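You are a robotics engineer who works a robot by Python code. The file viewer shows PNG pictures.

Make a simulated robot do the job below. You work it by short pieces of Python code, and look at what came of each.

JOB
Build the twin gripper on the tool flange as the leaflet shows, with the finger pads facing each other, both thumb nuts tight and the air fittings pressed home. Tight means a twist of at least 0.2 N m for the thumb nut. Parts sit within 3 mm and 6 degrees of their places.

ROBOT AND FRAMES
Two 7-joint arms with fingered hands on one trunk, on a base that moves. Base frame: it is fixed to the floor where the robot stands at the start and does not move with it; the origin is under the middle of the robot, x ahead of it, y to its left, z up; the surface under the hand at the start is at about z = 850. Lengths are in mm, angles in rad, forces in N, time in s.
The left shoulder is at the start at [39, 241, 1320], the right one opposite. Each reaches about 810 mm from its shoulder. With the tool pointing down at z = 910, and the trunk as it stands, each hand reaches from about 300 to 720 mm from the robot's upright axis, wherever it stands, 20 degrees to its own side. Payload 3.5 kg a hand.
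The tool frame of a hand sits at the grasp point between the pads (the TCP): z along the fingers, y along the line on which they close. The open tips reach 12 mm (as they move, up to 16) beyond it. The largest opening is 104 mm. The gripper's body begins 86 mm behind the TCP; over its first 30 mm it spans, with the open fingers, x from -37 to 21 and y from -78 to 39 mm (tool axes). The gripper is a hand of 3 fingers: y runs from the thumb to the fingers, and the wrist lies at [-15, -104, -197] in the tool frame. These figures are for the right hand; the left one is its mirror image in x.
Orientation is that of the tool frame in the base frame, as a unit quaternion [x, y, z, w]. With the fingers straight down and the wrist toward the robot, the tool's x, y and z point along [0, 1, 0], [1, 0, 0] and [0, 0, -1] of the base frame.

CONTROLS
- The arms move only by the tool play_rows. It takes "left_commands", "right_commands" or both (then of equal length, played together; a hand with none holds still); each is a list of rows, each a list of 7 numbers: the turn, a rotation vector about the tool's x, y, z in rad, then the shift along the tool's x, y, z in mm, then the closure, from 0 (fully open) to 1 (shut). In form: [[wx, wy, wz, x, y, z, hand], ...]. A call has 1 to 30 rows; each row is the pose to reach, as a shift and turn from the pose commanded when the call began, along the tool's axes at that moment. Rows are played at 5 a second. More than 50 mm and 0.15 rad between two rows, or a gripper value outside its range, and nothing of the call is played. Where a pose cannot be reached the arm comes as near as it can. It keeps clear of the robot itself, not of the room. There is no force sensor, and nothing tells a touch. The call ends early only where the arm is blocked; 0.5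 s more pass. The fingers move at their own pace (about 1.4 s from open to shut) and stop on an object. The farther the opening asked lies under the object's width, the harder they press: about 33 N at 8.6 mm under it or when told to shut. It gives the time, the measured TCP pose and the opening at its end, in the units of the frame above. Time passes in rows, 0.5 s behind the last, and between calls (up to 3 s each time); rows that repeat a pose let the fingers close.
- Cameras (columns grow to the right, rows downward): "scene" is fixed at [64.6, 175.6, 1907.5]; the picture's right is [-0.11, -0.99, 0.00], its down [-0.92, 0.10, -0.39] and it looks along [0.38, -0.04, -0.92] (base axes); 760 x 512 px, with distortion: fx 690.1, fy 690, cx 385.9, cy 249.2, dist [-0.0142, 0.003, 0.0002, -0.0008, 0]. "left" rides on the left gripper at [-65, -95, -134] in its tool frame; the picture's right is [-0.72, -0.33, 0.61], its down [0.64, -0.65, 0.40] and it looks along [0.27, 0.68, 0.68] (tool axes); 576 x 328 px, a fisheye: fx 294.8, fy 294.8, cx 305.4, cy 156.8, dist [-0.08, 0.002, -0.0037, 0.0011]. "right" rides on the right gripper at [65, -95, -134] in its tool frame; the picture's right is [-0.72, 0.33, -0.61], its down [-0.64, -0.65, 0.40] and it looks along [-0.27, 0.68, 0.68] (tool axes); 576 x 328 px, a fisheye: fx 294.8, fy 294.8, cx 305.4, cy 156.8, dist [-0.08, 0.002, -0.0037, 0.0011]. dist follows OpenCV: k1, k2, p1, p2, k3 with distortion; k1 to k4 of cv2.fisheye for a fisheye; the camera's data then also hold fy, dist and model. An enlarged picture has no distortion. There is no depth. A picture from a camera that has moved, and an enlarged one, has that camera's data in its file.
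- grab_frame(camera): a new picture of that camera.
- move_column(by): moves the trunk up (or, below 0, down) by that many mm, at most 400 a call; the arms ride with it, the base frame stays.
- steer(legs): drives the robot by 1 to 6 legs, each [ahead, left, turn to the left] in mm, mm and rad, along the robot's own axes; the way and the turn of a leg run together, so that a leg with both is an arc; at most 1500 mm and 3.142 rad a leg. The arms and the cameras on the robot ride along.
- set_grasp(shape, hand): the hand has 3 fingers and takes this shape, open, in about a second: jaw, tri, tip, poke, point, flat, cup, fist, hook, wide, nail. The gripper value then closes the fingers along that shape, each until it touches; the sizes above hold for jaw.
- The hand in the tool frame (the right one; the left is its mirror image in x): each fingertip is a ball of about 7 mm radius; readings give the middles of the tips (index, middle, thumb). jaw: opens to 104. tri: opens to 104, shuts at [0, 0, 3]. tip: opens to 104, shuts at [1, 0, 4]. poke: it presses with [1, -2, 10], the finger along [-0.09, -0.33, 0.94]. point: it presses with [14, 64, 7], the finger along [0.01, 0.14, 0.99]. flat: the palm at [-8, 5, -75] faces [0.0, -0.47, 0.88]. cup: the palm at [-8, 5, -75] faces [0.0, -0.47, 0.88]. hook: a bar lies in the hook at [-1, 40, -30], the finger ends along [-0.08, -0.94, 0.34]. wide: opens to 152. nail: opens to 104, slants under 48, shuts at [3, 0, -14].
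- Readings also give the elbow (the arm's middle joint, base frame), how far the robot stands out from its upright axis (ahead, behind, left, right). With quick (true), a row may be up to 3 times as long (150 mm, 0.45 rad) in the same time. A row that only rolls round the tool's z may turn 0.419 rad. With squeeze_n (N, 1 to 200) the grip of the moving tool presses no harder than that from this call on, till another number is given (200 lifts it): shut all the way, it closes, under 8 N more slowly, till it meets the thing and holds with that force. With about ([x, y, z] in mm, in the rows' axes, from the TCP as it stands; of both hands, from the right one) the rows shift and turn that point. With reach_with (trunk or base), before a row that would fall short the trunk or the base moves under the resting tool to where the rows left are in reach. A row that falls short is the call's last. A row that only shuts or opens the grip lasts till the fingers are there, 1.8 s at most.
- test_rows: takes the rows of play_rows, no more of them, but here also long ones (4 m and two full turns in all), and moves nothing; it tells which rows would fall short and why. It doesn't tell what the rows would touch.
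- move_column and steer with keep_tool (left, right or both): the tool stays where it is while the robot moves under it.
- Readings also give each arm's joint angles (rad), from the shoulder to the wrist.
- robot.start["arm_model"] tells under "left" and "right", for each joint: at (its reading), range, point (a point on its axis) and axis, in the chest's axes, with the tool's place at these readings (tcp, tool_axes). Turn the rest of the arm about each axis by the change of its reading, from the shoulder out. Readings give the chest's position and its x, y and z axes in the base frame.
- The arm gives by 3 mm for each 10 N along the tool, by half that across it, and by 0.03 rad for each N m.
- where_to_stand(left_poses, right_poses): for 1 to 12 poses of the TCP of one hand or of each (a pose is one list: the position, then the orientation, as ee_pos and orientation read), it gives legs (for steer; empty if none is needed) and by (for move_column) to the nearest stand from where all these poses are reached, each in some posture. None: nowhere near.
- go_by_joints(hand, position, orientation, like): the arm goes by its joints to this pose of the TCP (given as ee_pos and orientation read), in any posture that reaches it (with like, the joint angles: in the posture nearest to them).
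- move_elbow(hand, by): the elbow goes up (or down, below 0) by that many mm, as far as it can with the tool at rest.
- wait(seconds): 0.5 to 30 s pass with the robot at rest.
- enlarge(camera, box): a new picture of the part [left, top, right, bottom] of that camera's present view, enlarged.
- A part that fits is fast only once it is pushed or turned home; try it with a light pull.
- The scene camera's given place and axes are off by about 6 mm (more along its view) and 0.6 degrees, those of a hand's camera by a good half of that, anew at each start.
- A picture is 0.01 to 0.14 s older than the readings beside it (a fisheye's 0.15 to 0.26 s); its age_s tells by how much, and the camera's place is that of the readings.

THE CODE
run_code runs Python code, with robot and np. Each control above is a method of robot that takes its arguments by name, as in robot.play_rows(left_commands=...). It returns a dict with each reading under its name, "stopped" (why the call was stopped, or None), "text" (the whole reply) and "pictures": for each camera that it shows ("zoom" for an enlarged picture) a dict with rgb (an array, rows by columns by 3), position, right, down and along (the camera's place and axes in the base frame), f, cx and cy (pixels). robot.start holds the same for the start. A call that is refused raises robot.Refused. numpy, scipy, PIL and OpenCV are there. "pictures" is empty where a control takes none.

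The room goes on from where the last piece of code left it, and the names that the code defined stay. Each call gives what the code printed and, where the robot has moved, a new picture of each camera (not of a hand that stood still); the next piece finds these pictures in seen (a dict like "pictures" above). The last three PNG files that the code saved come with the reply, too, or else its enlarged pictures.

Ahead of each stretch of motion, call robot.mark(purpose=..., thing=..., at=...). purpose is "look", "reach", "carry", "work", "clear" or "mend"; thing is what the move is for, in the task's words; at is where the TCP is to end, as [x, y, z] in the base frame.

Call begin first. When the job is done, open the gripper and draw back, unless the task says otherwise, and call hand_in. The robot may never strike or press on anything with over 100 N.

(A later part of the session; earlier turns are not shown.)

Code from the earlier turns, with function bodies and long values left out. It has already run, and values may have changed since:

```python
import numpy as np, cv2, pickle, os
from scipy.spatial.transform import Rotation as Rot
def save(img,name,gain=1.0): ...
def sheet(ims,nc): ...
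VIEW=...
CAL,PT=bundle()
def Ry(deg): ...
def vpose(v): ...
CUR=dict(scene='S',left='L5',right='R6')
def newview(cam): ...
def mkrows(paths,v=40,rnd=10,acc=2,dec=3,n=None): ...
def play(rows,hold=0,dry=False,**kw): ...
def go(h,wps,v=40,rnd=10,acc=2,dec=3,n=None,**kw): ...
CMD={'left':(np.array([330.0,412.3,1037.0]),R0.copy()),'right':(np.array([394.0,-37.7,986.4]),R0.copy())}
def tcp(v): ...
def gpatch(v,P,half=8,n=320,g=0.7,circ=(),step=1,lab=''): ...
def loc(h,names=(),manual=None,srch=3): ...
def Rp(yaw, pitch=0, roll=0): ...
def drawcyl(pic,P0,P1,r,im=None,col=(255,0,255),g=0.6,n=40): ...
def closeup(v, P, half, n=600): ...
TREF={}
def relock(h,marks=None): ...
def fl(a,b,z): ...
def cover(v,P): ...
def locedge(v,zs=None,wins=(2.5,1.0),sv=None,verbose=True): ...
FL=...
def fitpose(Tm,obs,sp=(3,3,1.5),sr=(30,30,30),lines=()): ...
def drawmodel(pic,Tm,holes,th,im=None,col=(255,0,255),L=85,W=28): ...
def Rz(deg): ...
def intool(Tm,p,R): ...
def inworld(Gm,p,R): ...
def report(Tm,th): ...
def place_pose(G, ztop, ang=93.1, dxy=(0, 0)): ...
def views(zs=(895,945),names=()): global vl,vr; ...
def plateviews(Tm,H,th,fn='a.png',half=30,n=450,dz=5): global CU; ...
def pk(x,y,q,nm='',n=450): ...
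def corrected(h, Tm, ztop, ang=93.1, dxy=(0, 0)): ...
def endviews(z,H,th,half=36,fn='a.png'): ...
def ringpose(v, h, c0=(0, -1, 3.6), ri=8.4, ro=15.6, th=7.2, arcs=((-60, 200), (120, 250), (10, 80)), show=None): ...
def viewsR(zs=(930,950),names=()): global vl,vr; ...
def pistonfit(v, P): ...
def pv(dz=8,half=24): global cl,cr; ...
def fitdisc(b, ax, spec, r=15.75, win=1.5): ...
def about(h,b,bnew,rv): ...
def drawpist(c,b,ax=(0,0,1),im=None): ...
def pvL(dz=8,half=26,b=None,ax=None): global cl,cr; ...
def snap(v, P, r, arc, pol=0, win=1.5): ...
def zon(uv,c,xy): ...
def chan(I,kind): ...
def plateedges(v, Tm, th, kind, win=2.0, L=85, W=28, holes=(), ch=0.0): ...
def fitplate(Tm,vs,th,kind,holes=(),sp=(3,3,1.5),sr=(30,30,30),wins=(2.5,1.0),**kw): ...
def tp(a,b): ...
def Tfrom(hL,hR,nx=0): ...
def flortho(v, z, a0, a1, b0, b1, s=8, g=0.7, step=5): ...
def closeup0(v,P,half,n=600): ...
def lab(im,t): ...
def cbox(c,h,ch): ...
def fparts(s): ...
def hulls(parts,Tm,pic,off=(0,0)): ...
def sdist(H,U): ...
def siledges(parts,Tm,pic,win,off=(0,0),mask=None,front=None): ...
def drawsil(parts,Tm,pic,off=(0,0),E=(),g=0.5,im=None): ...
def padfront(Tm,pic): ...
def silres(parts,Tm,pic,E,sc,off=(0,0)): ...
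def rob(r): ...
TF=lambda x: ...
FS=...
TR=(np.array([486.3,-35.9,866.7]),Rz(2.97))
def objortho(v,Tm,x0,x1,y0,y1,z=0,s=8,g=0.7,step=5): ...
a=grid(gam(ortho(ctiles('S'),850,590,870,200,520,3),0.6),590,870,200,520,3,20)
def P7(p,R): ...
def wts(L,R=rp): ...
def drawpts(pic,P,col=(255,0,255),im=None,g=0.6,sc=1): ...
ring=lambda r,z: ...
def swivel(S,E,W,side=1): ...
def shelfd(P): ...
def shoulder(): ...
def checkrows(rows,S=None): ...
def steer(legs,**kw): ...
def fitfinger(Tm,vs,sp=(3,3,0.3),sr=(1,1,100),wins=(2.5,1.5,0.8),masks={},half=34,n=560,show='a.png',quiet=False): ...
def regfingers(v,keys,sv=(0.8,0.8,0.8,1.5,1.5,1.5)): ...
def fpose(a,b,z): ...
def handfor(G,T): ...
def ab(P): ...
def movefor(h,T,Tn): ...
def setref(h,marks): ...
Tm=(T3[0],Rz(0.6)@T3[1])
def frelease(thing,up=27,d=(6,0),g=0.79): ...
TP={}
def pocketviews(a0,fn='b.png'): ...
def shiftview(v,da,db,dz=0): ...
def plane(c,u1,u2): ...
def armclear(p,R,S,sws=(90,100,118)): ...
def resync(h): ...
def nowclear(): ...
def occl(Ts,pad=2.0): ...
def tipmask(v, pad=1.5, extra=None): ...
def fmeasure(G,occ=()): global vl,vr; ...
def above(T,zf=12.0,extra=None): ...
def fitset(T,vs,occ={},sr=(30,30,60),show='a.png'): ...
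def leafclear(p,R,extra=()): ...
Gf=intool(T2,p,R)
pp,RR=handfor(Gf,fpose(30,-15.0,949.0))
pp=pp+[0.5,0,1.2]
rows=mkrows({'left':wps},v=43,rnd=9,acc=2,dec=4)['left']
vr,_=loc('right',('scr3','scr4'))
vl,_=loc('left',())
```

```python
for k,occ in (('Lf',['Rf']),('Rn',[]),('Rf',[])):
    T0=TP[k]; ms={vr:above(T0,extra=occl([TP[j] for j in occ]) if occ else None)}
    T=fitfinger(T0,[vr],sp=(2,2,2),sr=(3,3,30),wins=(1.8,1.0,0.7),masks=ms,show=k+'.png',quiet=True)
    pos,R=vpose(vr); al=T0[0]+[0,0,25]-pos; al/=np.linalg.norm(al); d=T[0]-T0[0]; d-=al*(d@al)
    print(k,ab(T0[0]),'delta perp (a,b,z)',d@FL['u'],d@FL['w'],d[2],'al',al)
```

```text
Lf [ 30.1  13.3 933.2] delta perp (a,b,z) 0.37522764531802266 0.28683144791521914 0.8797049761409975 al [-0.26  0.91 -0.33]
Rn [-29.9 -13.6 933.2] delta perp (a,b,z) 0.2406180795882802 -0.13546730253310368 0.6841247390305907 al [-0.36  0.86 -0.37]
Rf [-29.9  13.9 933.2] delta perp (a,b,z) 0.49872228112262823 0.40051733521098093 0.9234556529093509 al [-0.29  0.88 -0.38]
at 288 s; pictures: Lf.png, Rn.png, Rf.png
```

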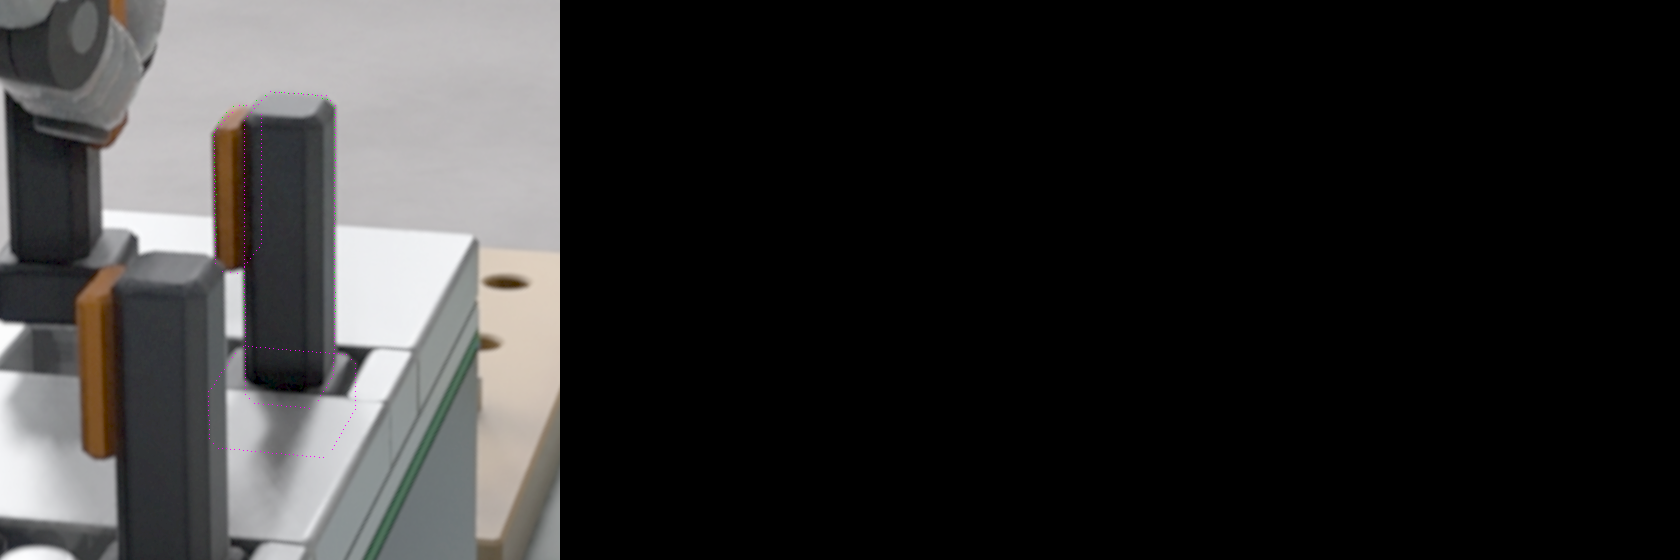

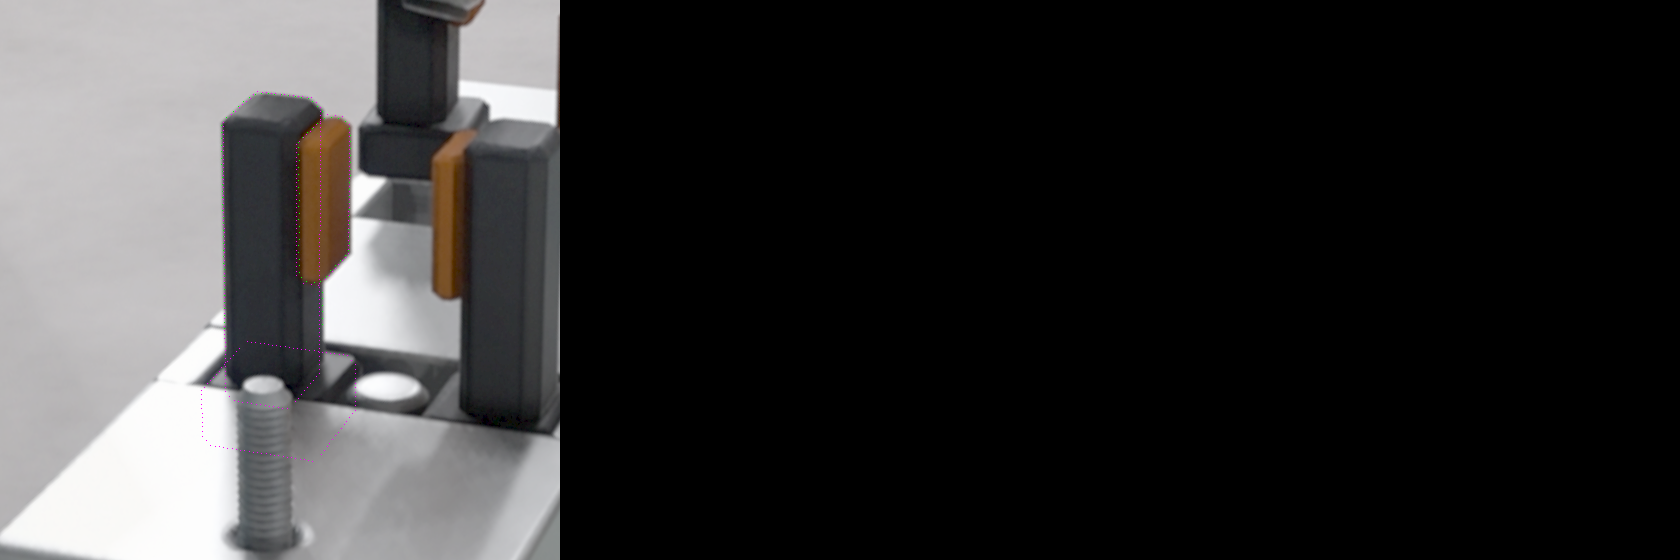

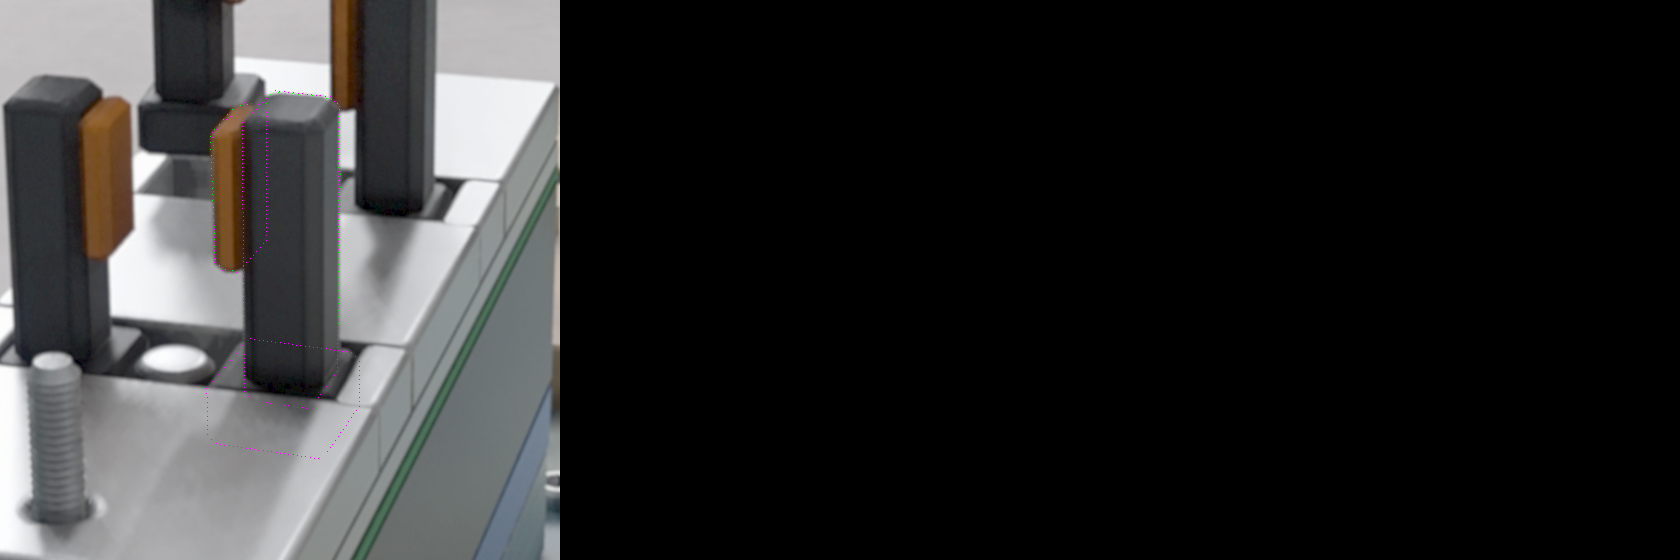

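```python
shiftview(vr,-0.35,-0.2,-0.8)
setref('right',TREF['right'][1])
T,G=fmeasure(Gf,['Rn','Rf'])
pocketviews(30)
```

```text
R174 match [0.98, 0.93, 0.95] shift [ 0.04 -0.04 -0.   -0.06  0.1  -0.12] rms 0.16
finger foot [266.14 151.25 947.62] pad dir 6.6 lean mrad [ 14. -17.] +- [ 0.06  0.09  0.08  5.39  4.3  14.47] n [86, 79]
foot a,b,z [ 30.29 -14.64 947.62] in tool [ 2.72 -0.37 37.67] axis [ -16.   53. -998.] tcp-cmd [-2.    0.08 -1.63]
at 288 s; pictures: a.png, b.png
```

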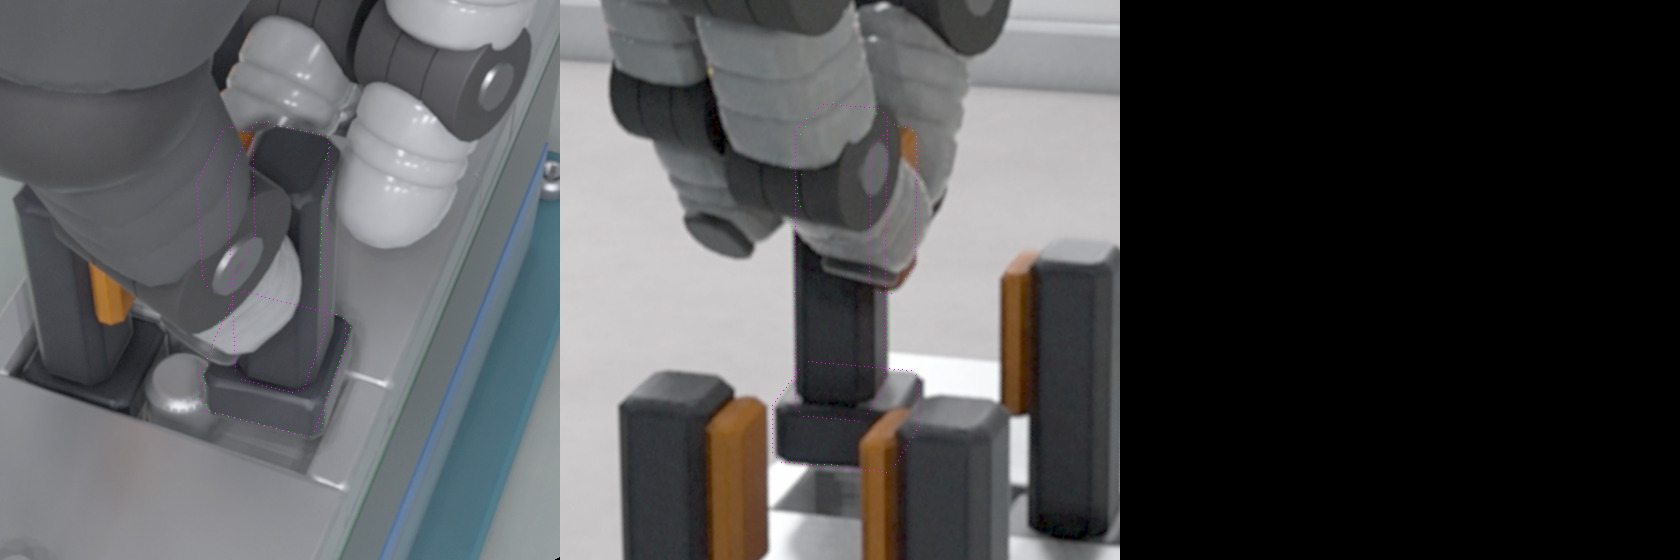

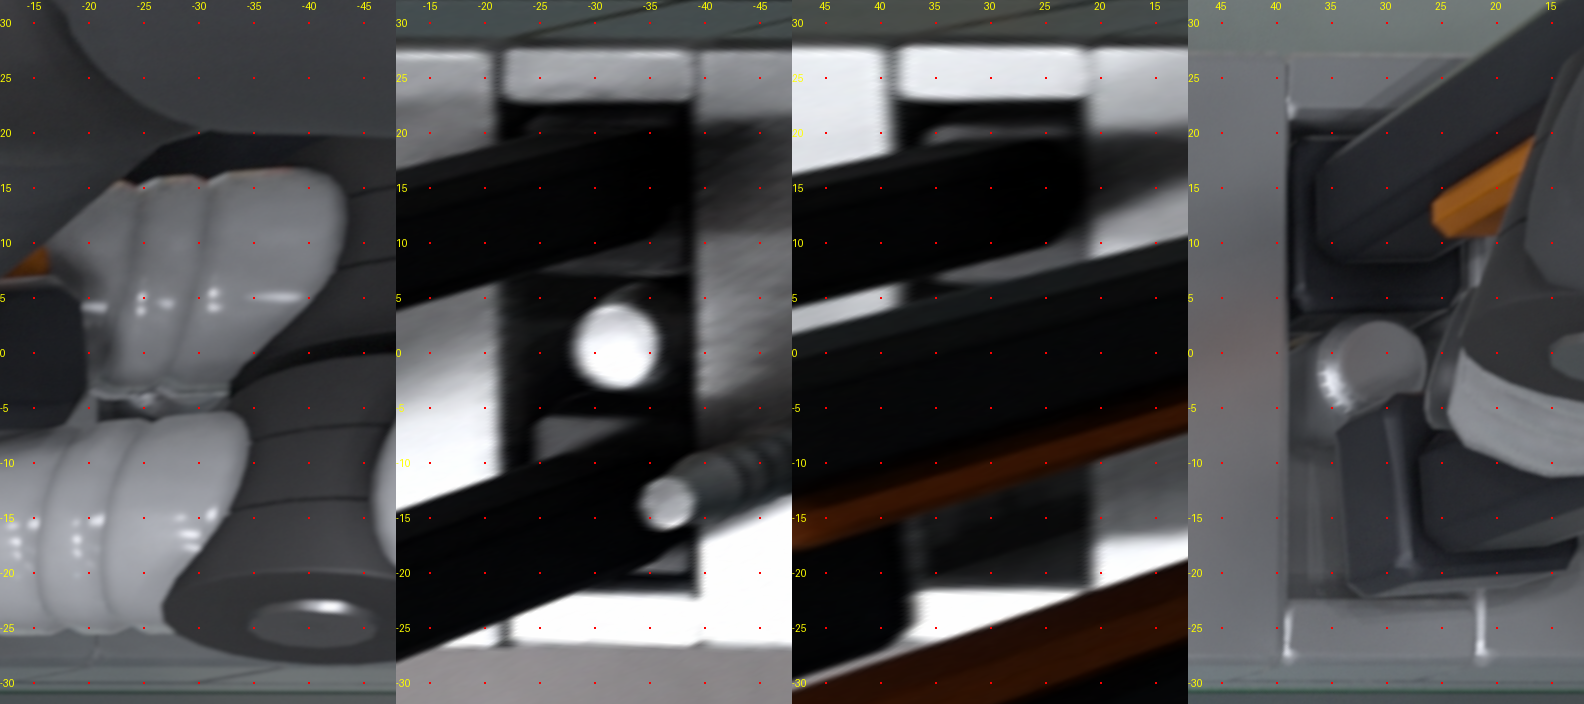

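```python
print(FS)
shiftview(vr,0,-0.55,0); setref('right',TREF['right'][1])
T,G=fmeasure(G,['Rn','Rf'])
Tl=fitfinger(T,[vl],sp=(3,3,0.3),sr=(20,20,100),wins=(1.5,0.8),show=None); print(ab(Tl[0]))
pn,Rn_=movefor('left',T,fpose(30,-13.4,944.4)); print(pn-CMD['left'][0],Rot.from_matrix(Rn_@CMD['left'][1].T).as_rotvec()*1000)
```

```text
[15.38 15.57  8.39  9.1  11.15 42.34  3.69 10.67 22.04 40.47  1.12  0.95 -0.9 ]
R176 match [0.98, 0.93, 0.96] shift [ 0.03 -0.06  0.07 -0.01  0.01  0.05] rms 0.11
finger foot [265.8  151.23 947.66] pad dir 4.9 lean mrad [  5. -18.] +- [ 0.06  0.1   0.09  5.92  4.84 14.97] n [89, 78]
foot a,b,z [ 30.29 -14.99 947.66] in tool [ 2.38 -0.32 37.62] axis [ -26.   55. -998.] tcp-cmd [-1.99  0.07 -1.65]
finger foot [265.64 151.24 947.64] pad dir 8.1 lean mrad [-10. -19.] +- [ 0.12  0.24  0.29  5.91  5.5  16.87] n [91]
[ 30.3  -15.14 947.64]
[ 1.49  0.5  -3.3 ] [-17.87  -4.24 -31.35]
at 288 s; pictures: a.png
```

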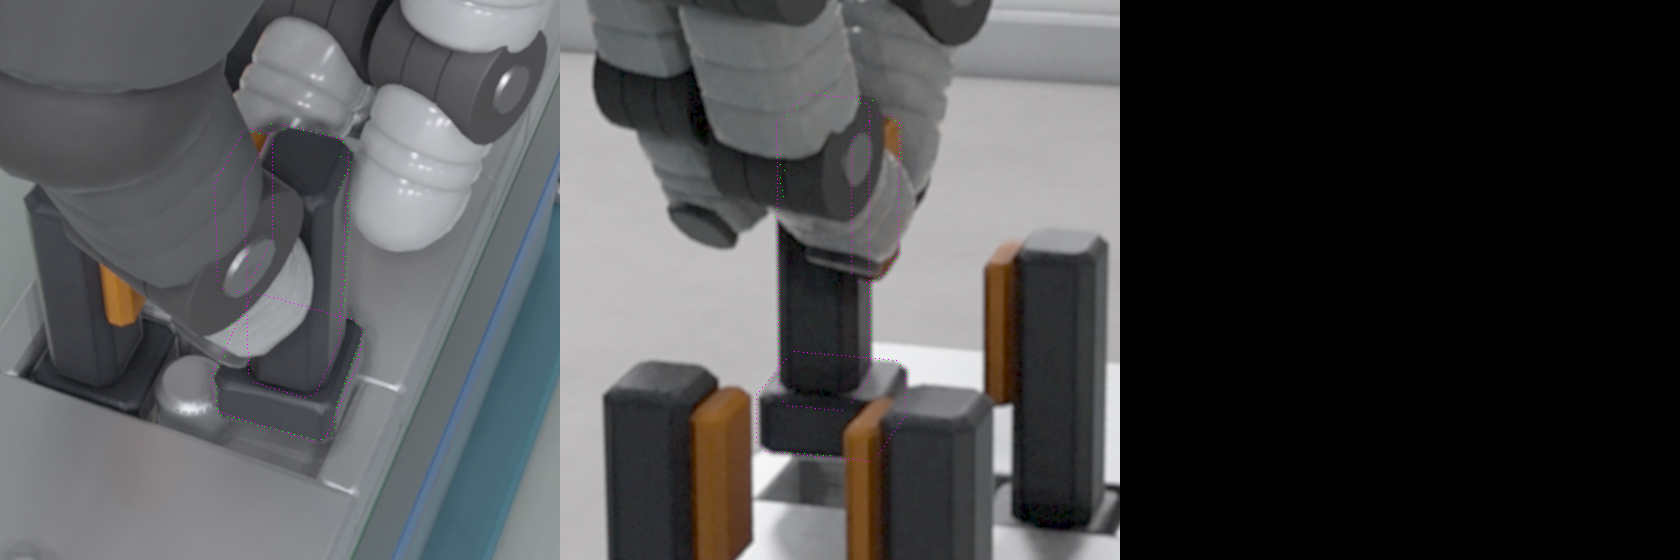

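```python
go('left',[(pn,Rn_)],n=3,hold=1)
T,G=fmeasure(G,['Rn','Rf'])
```

```text
t=288.5 left pos [269.3 152.1 983.9] err [ 1.04 -0.78  0.22] rot err mrad [ 3.13 -2.94 -0.63] yaw -98.2 gap 7.6 
   tips [[-7.8, 10.1, 4.4], [9.3, 11.2, 4.2], [0.2, -10.8, 2.2]] elbow [193.5, 510.7, 1239.5] q [1.953, 1.077, -2.007, 2.351, 1.976, -0.749, -0.698] chest [9.8, 19.7, 1211.7]
R178 match [0.98, 0.93, 0.96] shift [ 0.25  0.18  0.14  0.28 -0.25 -0.16] rms 0.15
finger foot [269.11 151.   944.72] pad dir 4.2 lean mrad [-15.  -7.] +- [ 0.06  0.1   0.09  5.82  4.08 14.16] n [92, 85]
foot a,b,z [ 29.87 -11.69 944.72] in tool [ 2.65 -0.06 38.27] axis [ -38.   65. -997.] tcp-cmd [-0.55  0.41 -0.69]
at 289 s; pictures: scene, left, a.png
```

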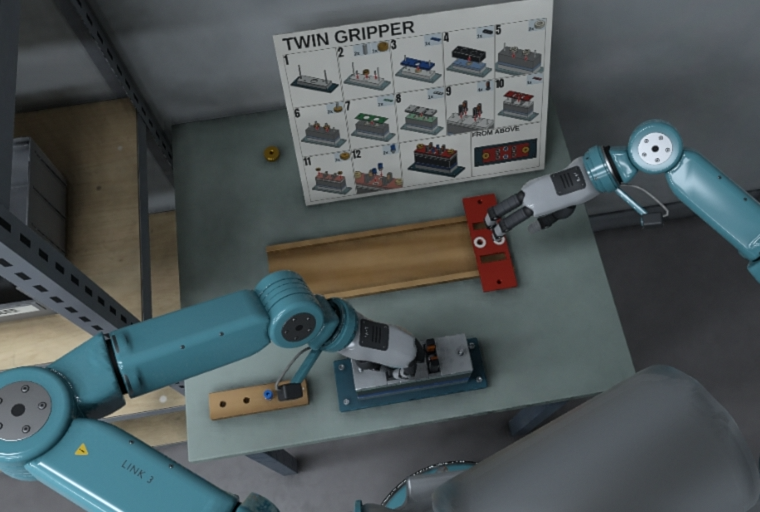

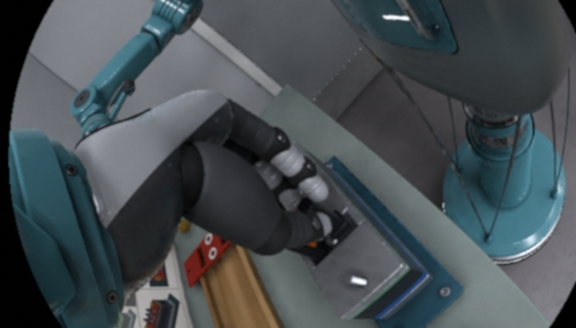

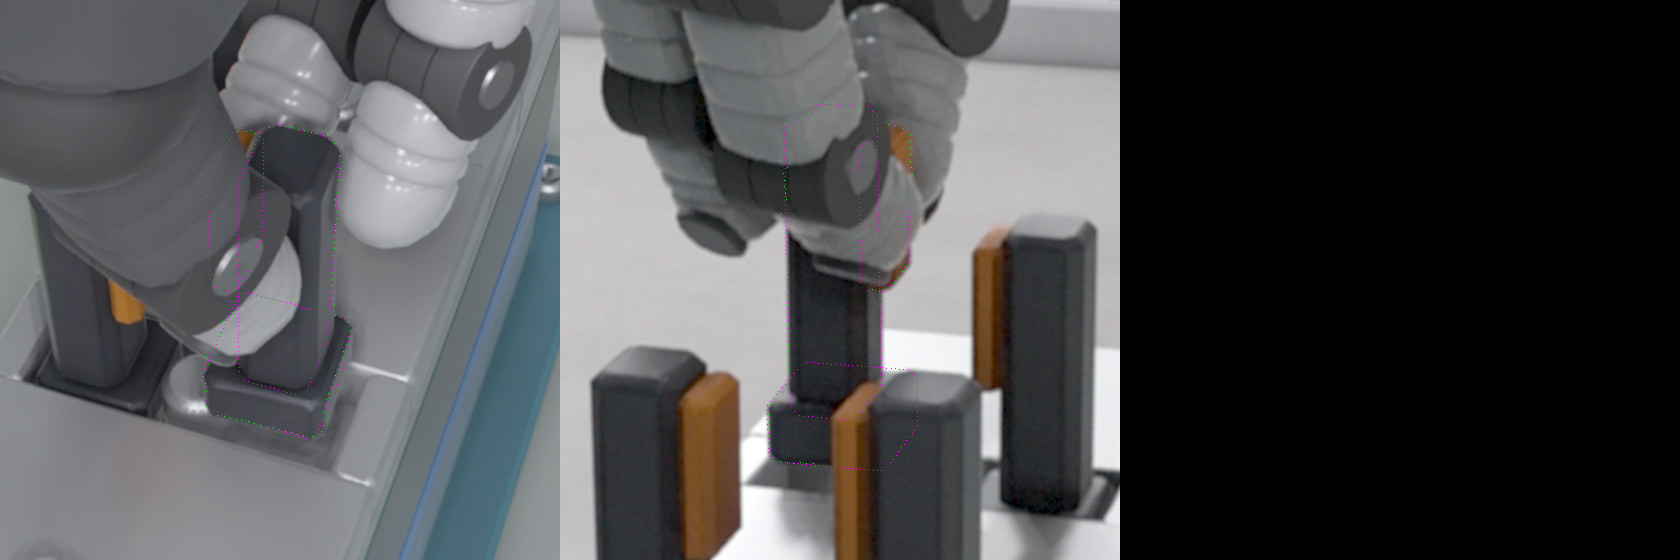

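```python
p0,Rc=CMD['left']; d=-1.0*FL['w']+0.1*FL['u']
play({'left':[(p0+d+[0,0,-0.8],Rc,0.96),(p0+d+[0,0,-3],Rc,0.96),(p0+d+[0,0,-5.5],Rc,0.96)]},hold=1)
T,G=fmeasure(G,['Rn','Rf'])
```

```text
t=289.4 left pos [267.8 153.2 977.9] err [ 0.55  0.27 -0.28] rot err mrad [ 3.3  -0.88  1.3 ] yaw -98.2 gap 7.6 
   tips [[-7.8, 10.1, 4.4], [9.3, 11.2, 4.2], [0.2, -10.8, 2.2]] elbow [198.9, 510.7, 1238.5] q [1.941, 1.077, -2.016, 2.353, 1.957, -0.737, -0.696] chest [9.8, 19.7, 1211.7]
R180 match [0.98, 0.93, 0.96] shift [-0.01 -0.01  0.03  0.01 -0.03  0.07] rms 0.10
finger foot [267.59 151.8  939.67] pad dir 3.4 lean mrad [  3. -18.] +- [ 0.06  0.1   0.1   5.07  4.07 13.81] n [88, 75]
foot a,b,z [ 30.76 -13.17 939.67] in tool [ 1.83 -0.55 38.13] axis [ -20.   73. -997.] tcp-cmd [-0.29  0.55 -0.37]
at 289 s; pictures: scene, left, a.png
```

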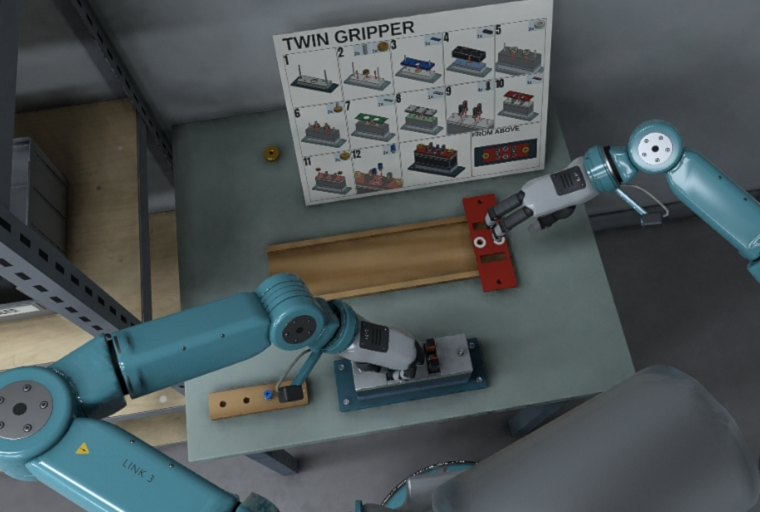

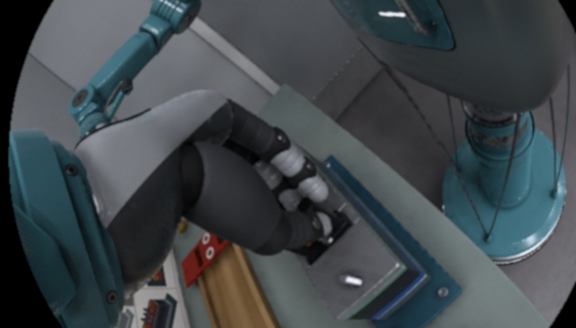

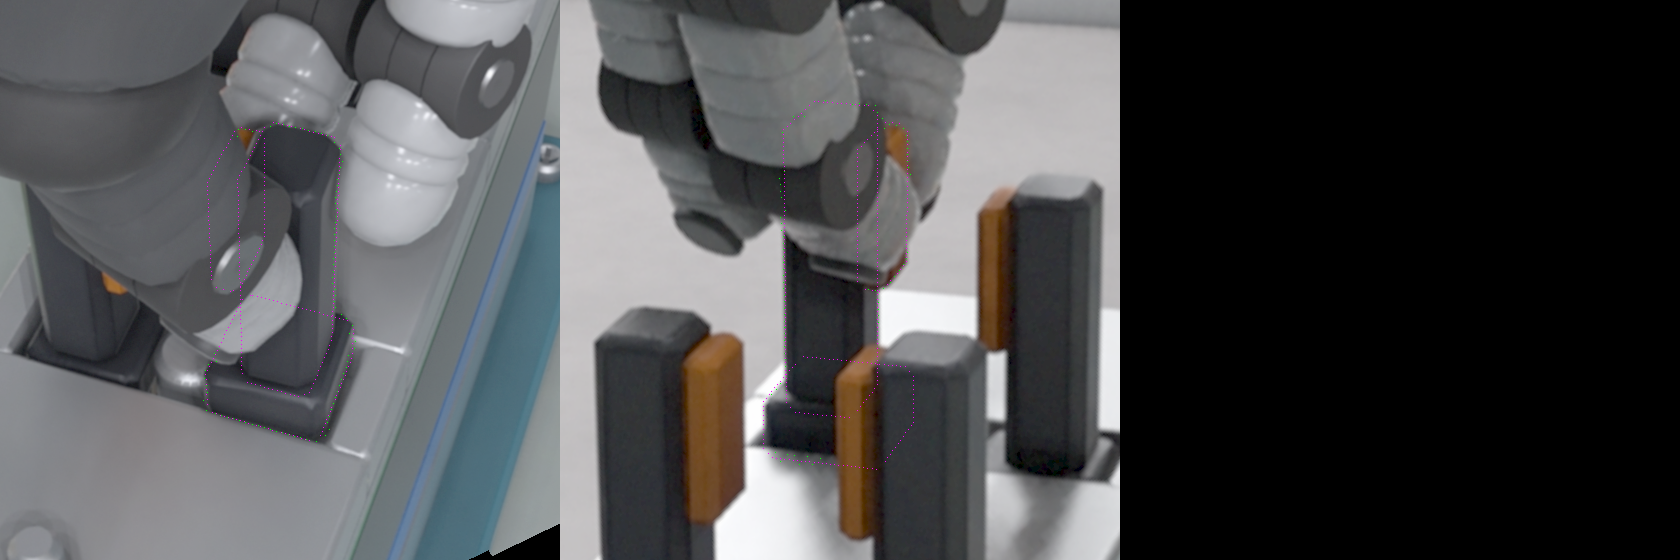

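```python
p0,Rc=CMD['left']; d=-0.35*FL['u']
play({'left':[(p0+d*0.5+[0,0,-2.2],Rc,0.96),(p0+d+[0,0,-4.4],Rc,0.96),(p0+d+[0,0,-6.0],Rc,0.96)]},hold=1)
vl,_=loc('left',()); locedge(vl,(947,957),verbose=False); vr=relock('right'); p,R=tcp(vl)
T=fitset(inworld(G,p,R),[vl,vr],{vr:['Rn','Rf']}); print(intool(T,p,R)[0])
```

```text
t=290.4 left pos [267.1 151.7 972.3] err [-0.17 -0.88  0.12] rot err mrad [ 3.3  -0.88  1.3 ] yaw -98.2 gap 7.6 
   tips [[-7.8, 10.1, 4.4], [9.3, 11.2, 4.2], [0.2, -10.8, 2.2]] elbow [197.6, 511.1, 1233.4] q [1.923, 1.072, -2.023, 2.349, 1.937, -0.724, -0.695] chest [9.7, 19.7, 1211.8]
R182 match [0.98, 0.92, 0.96] shift [ 0.01 -0.    0.04  0.03 -0.03  0.04] rms 0.10
finger foot [267.28 151.62 933.24] pad dir 3.1 lean mrad [ 13. -23.] +- [ 0.17  0.42  0.14 26.37 11.36 22.84] n [38, 46]
   a,b,z [ 30.59 -13.48 933.24] at mid post [ 30.01 -13.18 958.23]
[ 1.55 -0.78 37.94]
at 290 s; pictures: scene, left, a.png
```

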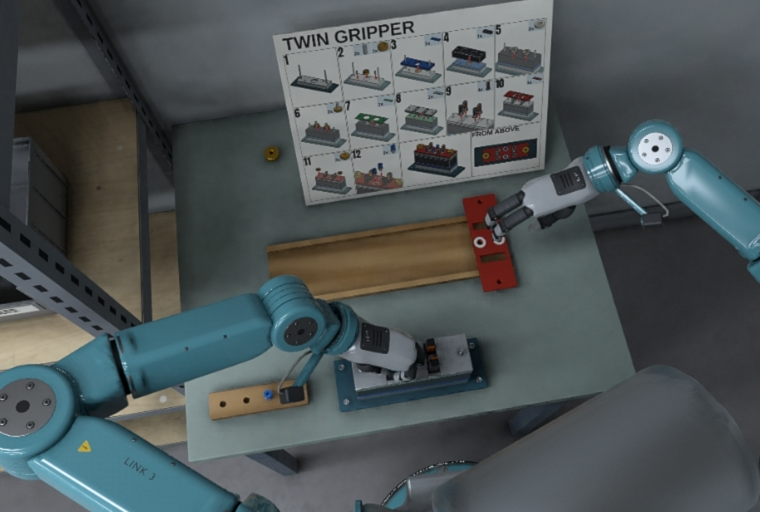

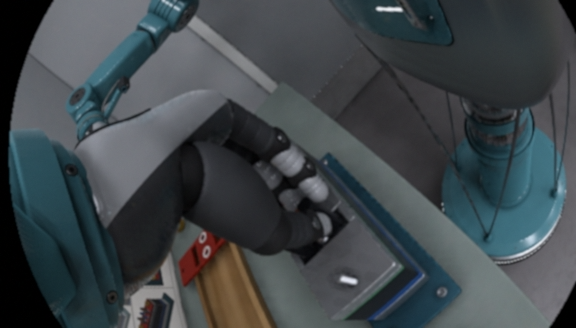

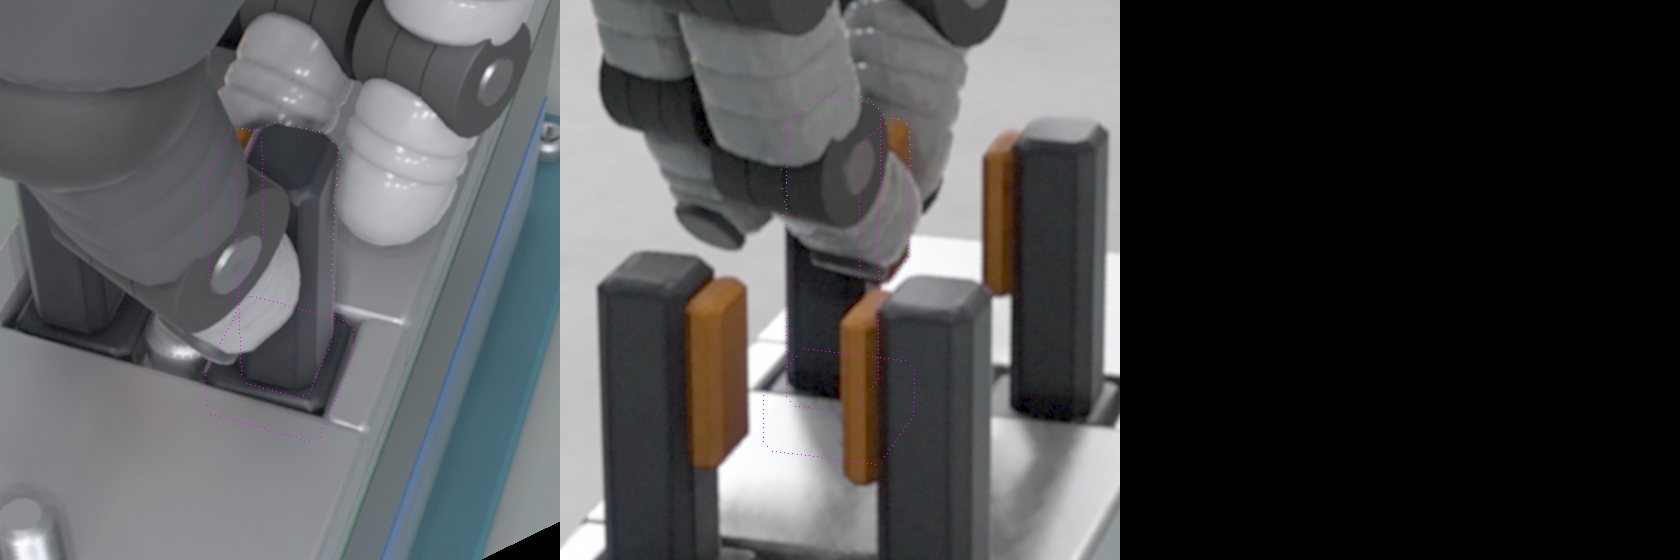

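```python
frelease('fourth finger',up=27,d=(0,6),g=0.81)
vl,_=loc('left',()); locedge(vl,(947,957),verbose=False); vr=relock('right')
TP['Ln']=fitset(fpose(30.3,-13.4,933.2),[vl,vr],{vr:['Rn','Rf']})
z=robot.enlarge(camera='scene',box=[300,95,550,205])
save(z['pictures']['zoom']['rgb'],'b.png')
z=robot.enlarge(camera='scene',box=[251,134,291,174])
save(z['pictures']['zoom']['rgb'],'c.png')
```

```text
t=292.9 left pos [268.2 157.7 999.7] err [ 0.93 -0.88  0.52] rot err mrad [ 3.16 -2.88  1.36] yaw -98.2 gap 18.7 
   tips [[-8.1, 17.0, 3.5], [8.6, 17.3, 3.9], [0.0, -17.7, 3.4]] elbow [187.0, 521.3, 1243.4] q [1.972, 1.108, -1.965, 2.36, 2.016, -0.799, -0.7] chest [9.8, 19.6, 1211.7]
R184 match [0.98, 0.93, 0.96] shift [-0.05  0.04  0.08  0.11 -0.02  0.13] rms 0.12
finger foot [267.42 150.55 933.15] pad dir 7.1 lean mrad [9. 7.] +- [ 0.13  0.33  0.1  23.31  8.99 14.52] n [44, 95]
   a,b,z [ 29.52 -13.4  933.15] at mid post [ 29.69 -13.16 958.14]
at 293 s; pictures: scene, left, a.png, b.png, c.png
```

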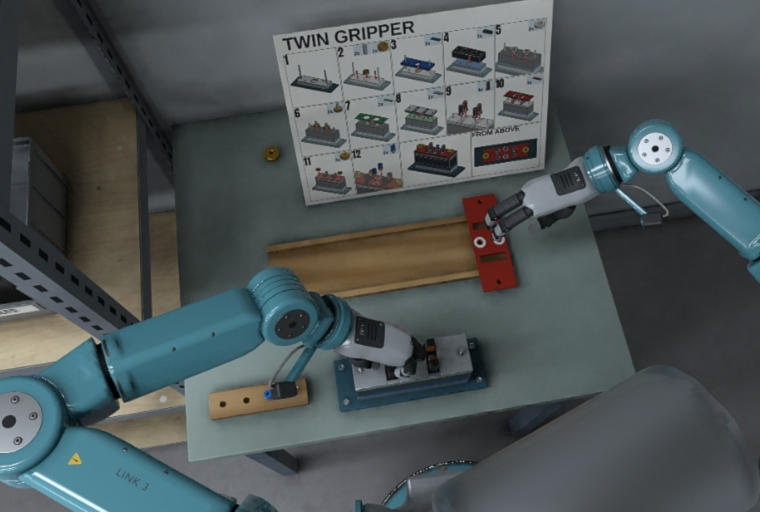

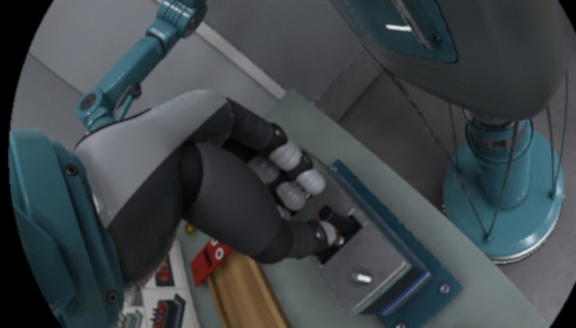

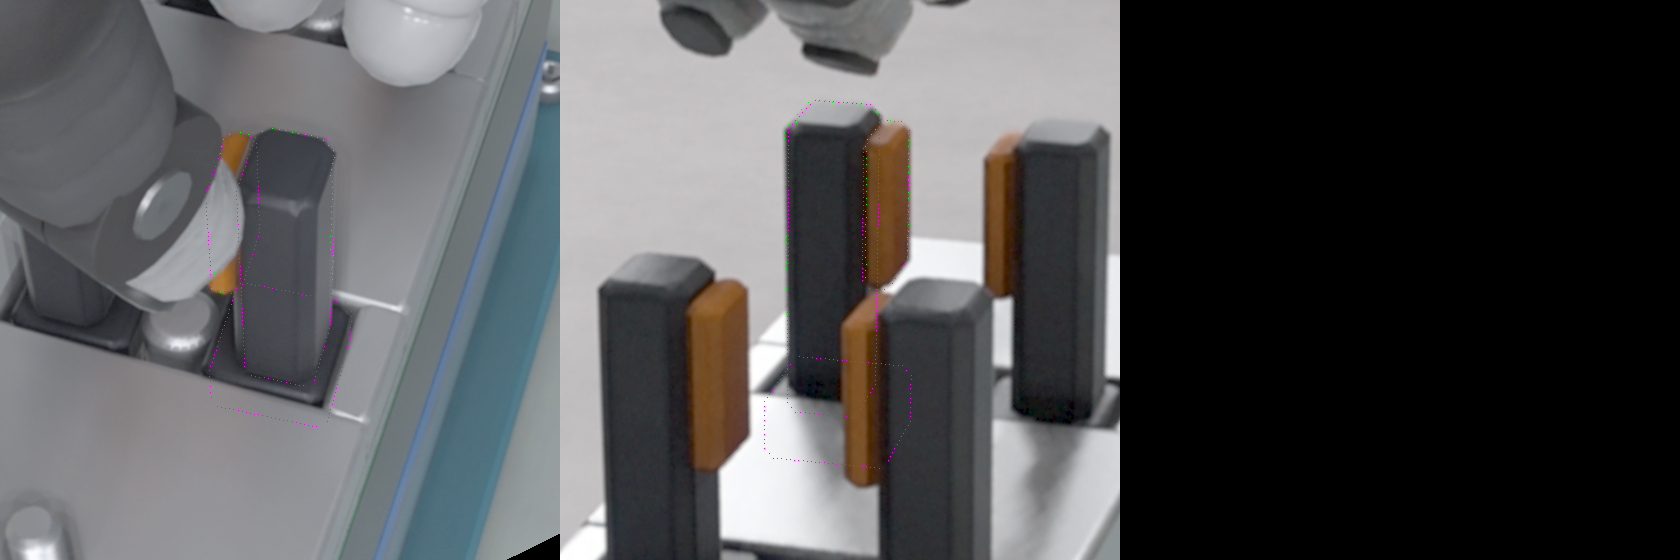

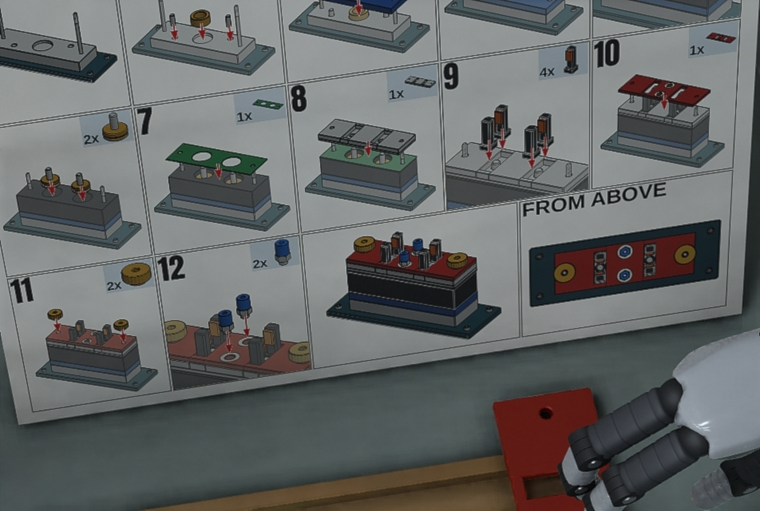

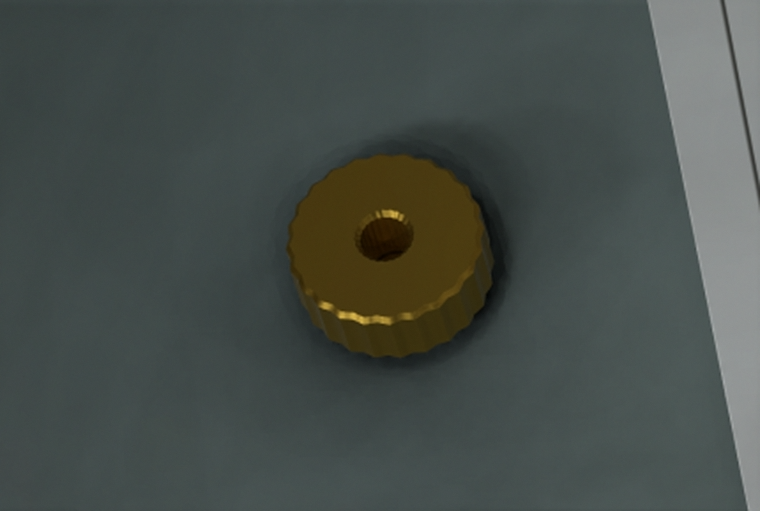

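```python
print(TR, [k for k in PT if 'nut' in k.lower() or 'red' in k.lower() or k.startswith('r')])
NL=np.array([698.3,316.3,863.5])
Rn_=Rp(8,4)
Lw=[(np.array([300.,165,1022]),Ry(-88),0.75),(np.array([430.,175,1015]),Ry(-38),0.65),(np.array([540.,235,980]),Rp(2,2),0.6),(np.array([660.,306,925]),Rn_,0.6),(np.array([696.,316.,893]),Rn_,0.6)]
Rw=[(np.array([480.,-38,935]),Rp(93,3),0.41),(np.array([486.3,-35.9,897]),Ry(93),0.41)]
rw=mkrows({'left':Lw,'right':Rw},v=42,rnd=25)
S=shoulder()
for r in rw['left']: 
    d,c=armclear(r[0],r[1],S); print(np.round(r[0]),round(np.degrees(np.arctan2(r[1][1,1],r[1][0,1]))),round(d),c,round(leafclear(r[0],r[1])))
print(len(rw['left']))
r=play(rw,dry=True)
```

```text
(array([486.3, -35.9, 866.7]), array([[ 1.  , -0.05,  0.  ],
       [ 0.05,  1.  ,  0.  ],
       [ 0.  ,  0.  ,  1.  ]])) ['nutL', 'nutR', 'ringL', 'ringR', 'rsF', 'rsN', 'rwL', 'rwR']
[ 273.  160. 1003.] -96 276 [75. 74. 77.] 348
[ 291.  163. 1014.] -91 279 [72. 73. 80.] 338
[ 313.  166. 1020.] -83 285 [70. 72. 80.] 323
[ 333.  168. 1020.] -75 291 [67. 69. 78.] 304
[ 354.  169. 1019.] -67 298 [63. 65. 74.] 281
[ 375.  171. 1018.] -59 304 [59. 61. 71.] 258
[ 395.  172. 1017.] -51 312 [55. 56. 67.] 236
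[ 416.  174. 1016.] -43 320 [49. 51. 63.] 215
[ 437.  180. 1012.] -35 330 [45. 47. 60.] 193
[ 459.  191. 1006.] -27 341 [42. 43. 57.] 169
[481. 203. 999.] -20 354 [39. 40. 53.] 146
[503. 215. 992.] -12 369 [36. 37. 52.] 124
[525. 227. 985.] -4 387 [36. 37. 52.] 102
[551. 242. 975.] 2 411 [35. 36. 52.] 75
[583. 260. 960.] 4 442 [34. 35. 50.] 40
[616. 280. 945.] 6 476 [36. 38. 52.] 3
[649. 298. 929.] 7 510 [46. 48. 61.] 14
[676. 310. 910.] 8 540 [64. 65. 76.] 25
[691. 314. 897.] 8 558 [81. 82. 91.] 31
[696. 316. 893.] 8 564 [88. 89. 97.] 32
20
20 rows: every row is in reach
at 293 s; pictures: scene
```

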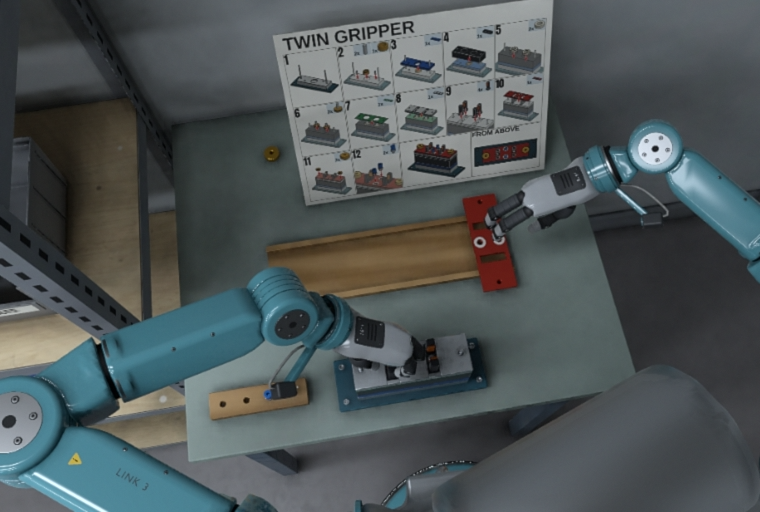

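```python
def chk(rows,pr=False):
    S=shoulder(); o=[]
    for i,r in enumerate(rows):
        d,c=armclear(r[0],r[1],S); lc=leafclear(r[0],r[1])
        if i: lc=min(lc,leafclear((r[0]+rows[i-1][0])/2,r[1]))
        o.append((d,min(c),lc))
        if pr: print(np.round(r[0]),round(np.degrees(np.arctan2(r[1][1,1],r[1][0,1]))),round(d),c,round(lc))
    o=np.array(o); return len(rows),o[:,0].min().round(),o[:,0].max().round(),o[:,1].min(),o[:,2].min().round()
for yw in (8,14):
  for y1,y2 in ((245,305),(255,312),(265,318)):
    Rn_=Rp(yw,4)
    Lw=[(np.array([300.,165,1022]),Ry(-88),0.75),(np.array([430.,180,1015]),Ry(-36),0.65),(np.array([530.,y1,985]),Rp(yw-2,2),0.6),(np.array([620.,y2,945]),Rn_,0.6),(np.array([675.,318,912]),Rn_,0.6),(np.array([696.,316.,890]),Rn_,0.6)]
    print(yw,y1,y2,chk(mkrows({'left':Lw},v=42,rnd=25)['left']))
```

```text
8 245 305 (21, np.float64(276.0), np.float64(565.0), np.float64(27.0), np.float64(21.0))
8 255 312 (21, np.float64(276.0), np.float64(565.0), np.float64(24.0), np.float64(27.0))
8 265 318 (21, np.float64(276.0), np.float64(565.0), np.float64(21.0), np.float64(32.0))
14 245 305 (22, np.float64(276.0), np.float64(564.0), np.float64(32.0), np.float64(25.0))
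14 255 312 (22, np.float64(276.0), np.float64(564.0), np.float64(29.0), np.float64(30.0))
14 265 318 (22, np.float64(276.0), np.float64(564.0), np.float64(25.0), np.float64(36.0))
at 293 s; pictures: none, as the robot has not moved
```

```python
Rn_=Rp(11,3)
Lw=[(np.array([300.,165,1022]),Ry(-88),0.75),(np.array([430.,180,1015]),Ry(-36),0.65),(np.array([530.,250,985]),Rp(9,2),0.6),(np.array([620.,309,945]),Rn_,0.6),(np.array([675.,318,912]),Rn_,0.6),(np.array([696.,316.,890]),Rn_,0.6)]
Rw=[(np.array([480.,-38,935]),Rp(93,3),0.41),(np.array([486.3,-35.9,895]),Ry(93),0.41)]
rw=mkrows({'left':Lw,'right':Rw},v=42,rnd=25); print(chk(rw['left']))
robot.mark(purpose='reach',thing='red cover (right hand) and thumb nut (left hand)',at=[486.3,-35.9,867.0])
r=play(rw,hold=1); nowclear()
```

```text
(21, np.float64(276.0), np.float64(567.0), np.float64(28.0), np.float64(26.0))
t=297.5 left pos [696.2 316.6 890.3] err [0.2 0.6 0.3] rot err mrad [-0.73 -0.29 -0.69] yaw 11.0 gap 39.9 
   tips [[-9.0, 27.2, 3.4], [8.5, 28.3, 4.4], [0.3, -27.6, 2.3]] elbow [317.7, 352.7, 1167.1] q [1.602, 0.396, -1.974, 0.691, 1.37, -0.641, 0.766] chest [11.5, 19.2, 1209.2]
t=297.5 right pos [488.8 -35.2 894. ] err [ 2.5  0.7 -1. ] rot err mrad [-2.   -0.05 -0.37] yaw 93.0 gap 58.8 
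   tips [[9.5, 37.3, 4.4], [-8.6, 36.6, 3.8], [0.3, -37.9, 2.8]] elbow [295.9, -318.9, 1101.3] q [1.297, 0.426, -1.285, 1.292, 1.689, -1.148, -0.92] chest [11.5, 19.2, 1209.2]
swivel 112 clear (np.float64(565.2744555657013), array([100.]))
at 298 s; pictures: scene, right, left
```

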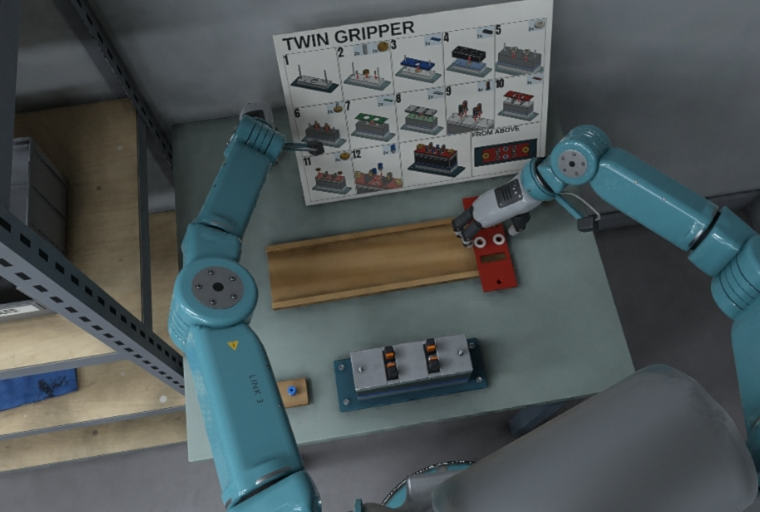

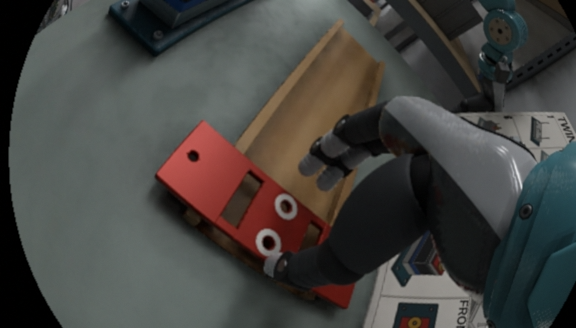

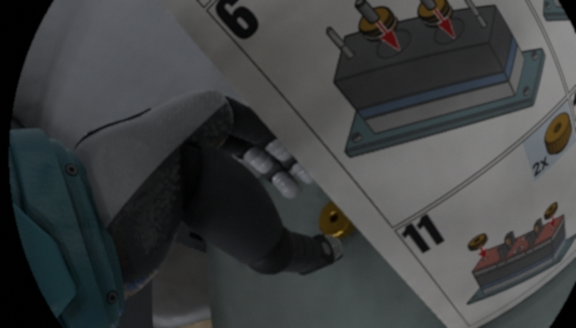

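```python
HR={'sF':((73,0,-0.3),3.5,0),'sN':((-73,0,-0.3),3.5,0)}
vr=newview('right'); vl=newview('left')
print(VIEW[vr].get('e'), tcp(vr)[0]-CMD['right'][0], tcp(vl)[0]-CMD['left'][0])
Tm=fitplate(TR,[vr],6,'red',holes=HR,sp=(5,5,0.5),sr=(3,3,30),wins=(5,2.5,1.0))
a=objortho(vr,Tm,-95,95,-35,35,0,8)
save(a,'a.png')
c=closeup(vl,NL+[0,0,-4],30,700)
save(sheet([drawcyl(c,NL,np.r_[NL[:2],850],14),gpatch(vl,NL,25,700,circ=(14,3.2),step=2)],2),'b.png')
```

```text
None [1.06 0.69 0.45] [-0.31  0.18  0.29]
Traceback (most recent call last):
  File "code222", line 4, in <module>
    Tm=fitplate(TR,[vr],6,'red',holes=HR,sp=(5,5,0.5),sr=(3,3,30),wins=(5,2.5,1.0))
  File "code122", line 27, in fitplate
    E=[e for v in vs for e in plateedges(v,Tm,th,kind,win,holes=holes,**kw)]; c,Rm=Tm
                              ~~~~~~~~~~^^^^^^^^^^^^^^^^^^^^^^^^^^^^^^^^^^^
  File "code122", line 16, in plateedges
    an=np.linspace(0,2*np.pi,36,endpoint=False); n=np.c_[np.cos(an),np.sin(an),0*an]; P=np.array([x,0,0])+r*n
                                                                                                          ~^~
numpy._core._exceptions._UFuncNoLoopError: ufunc 'multiply' did not contain a loop with signature matching types (dtype('<U1'), dtype('float64')) -> None
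at 298 s; pictures: none, as the robot has not moved
```

```python
Tm=fitplate(TR,[vr],6,'red',holes=((-73,3.4),),sp=(5,5,0.5),sr=(3,3,30),wins=(5,2.5,1.0))
a=objortho(vr,Tm,-95,95,-35,35,0,8)
save(a,'a.png')
c=closeup(vl,NL+[0,0,-4],30,700)
save(sheet([drawcyl(c,NL,np.r_[NL[:2],850],14),gpatch(vl,NL,25,700,circ=(14,3.2),step=2)],2),'b.png')
```

```text
plate [486.08 -35.16 866.07] ang 2.93 normal [-2.2  4.3] +- [0.1  0.2  0.34 2.81 2.76 2.03]
    R185.long1:31:-0.05 R185.short1:6:0.90 R185.long-1:30:-0.15 R185.short-1:16:0.00 R185.hole-73:28:-0.30
at 298 s; pictures: a.png, b.png
```

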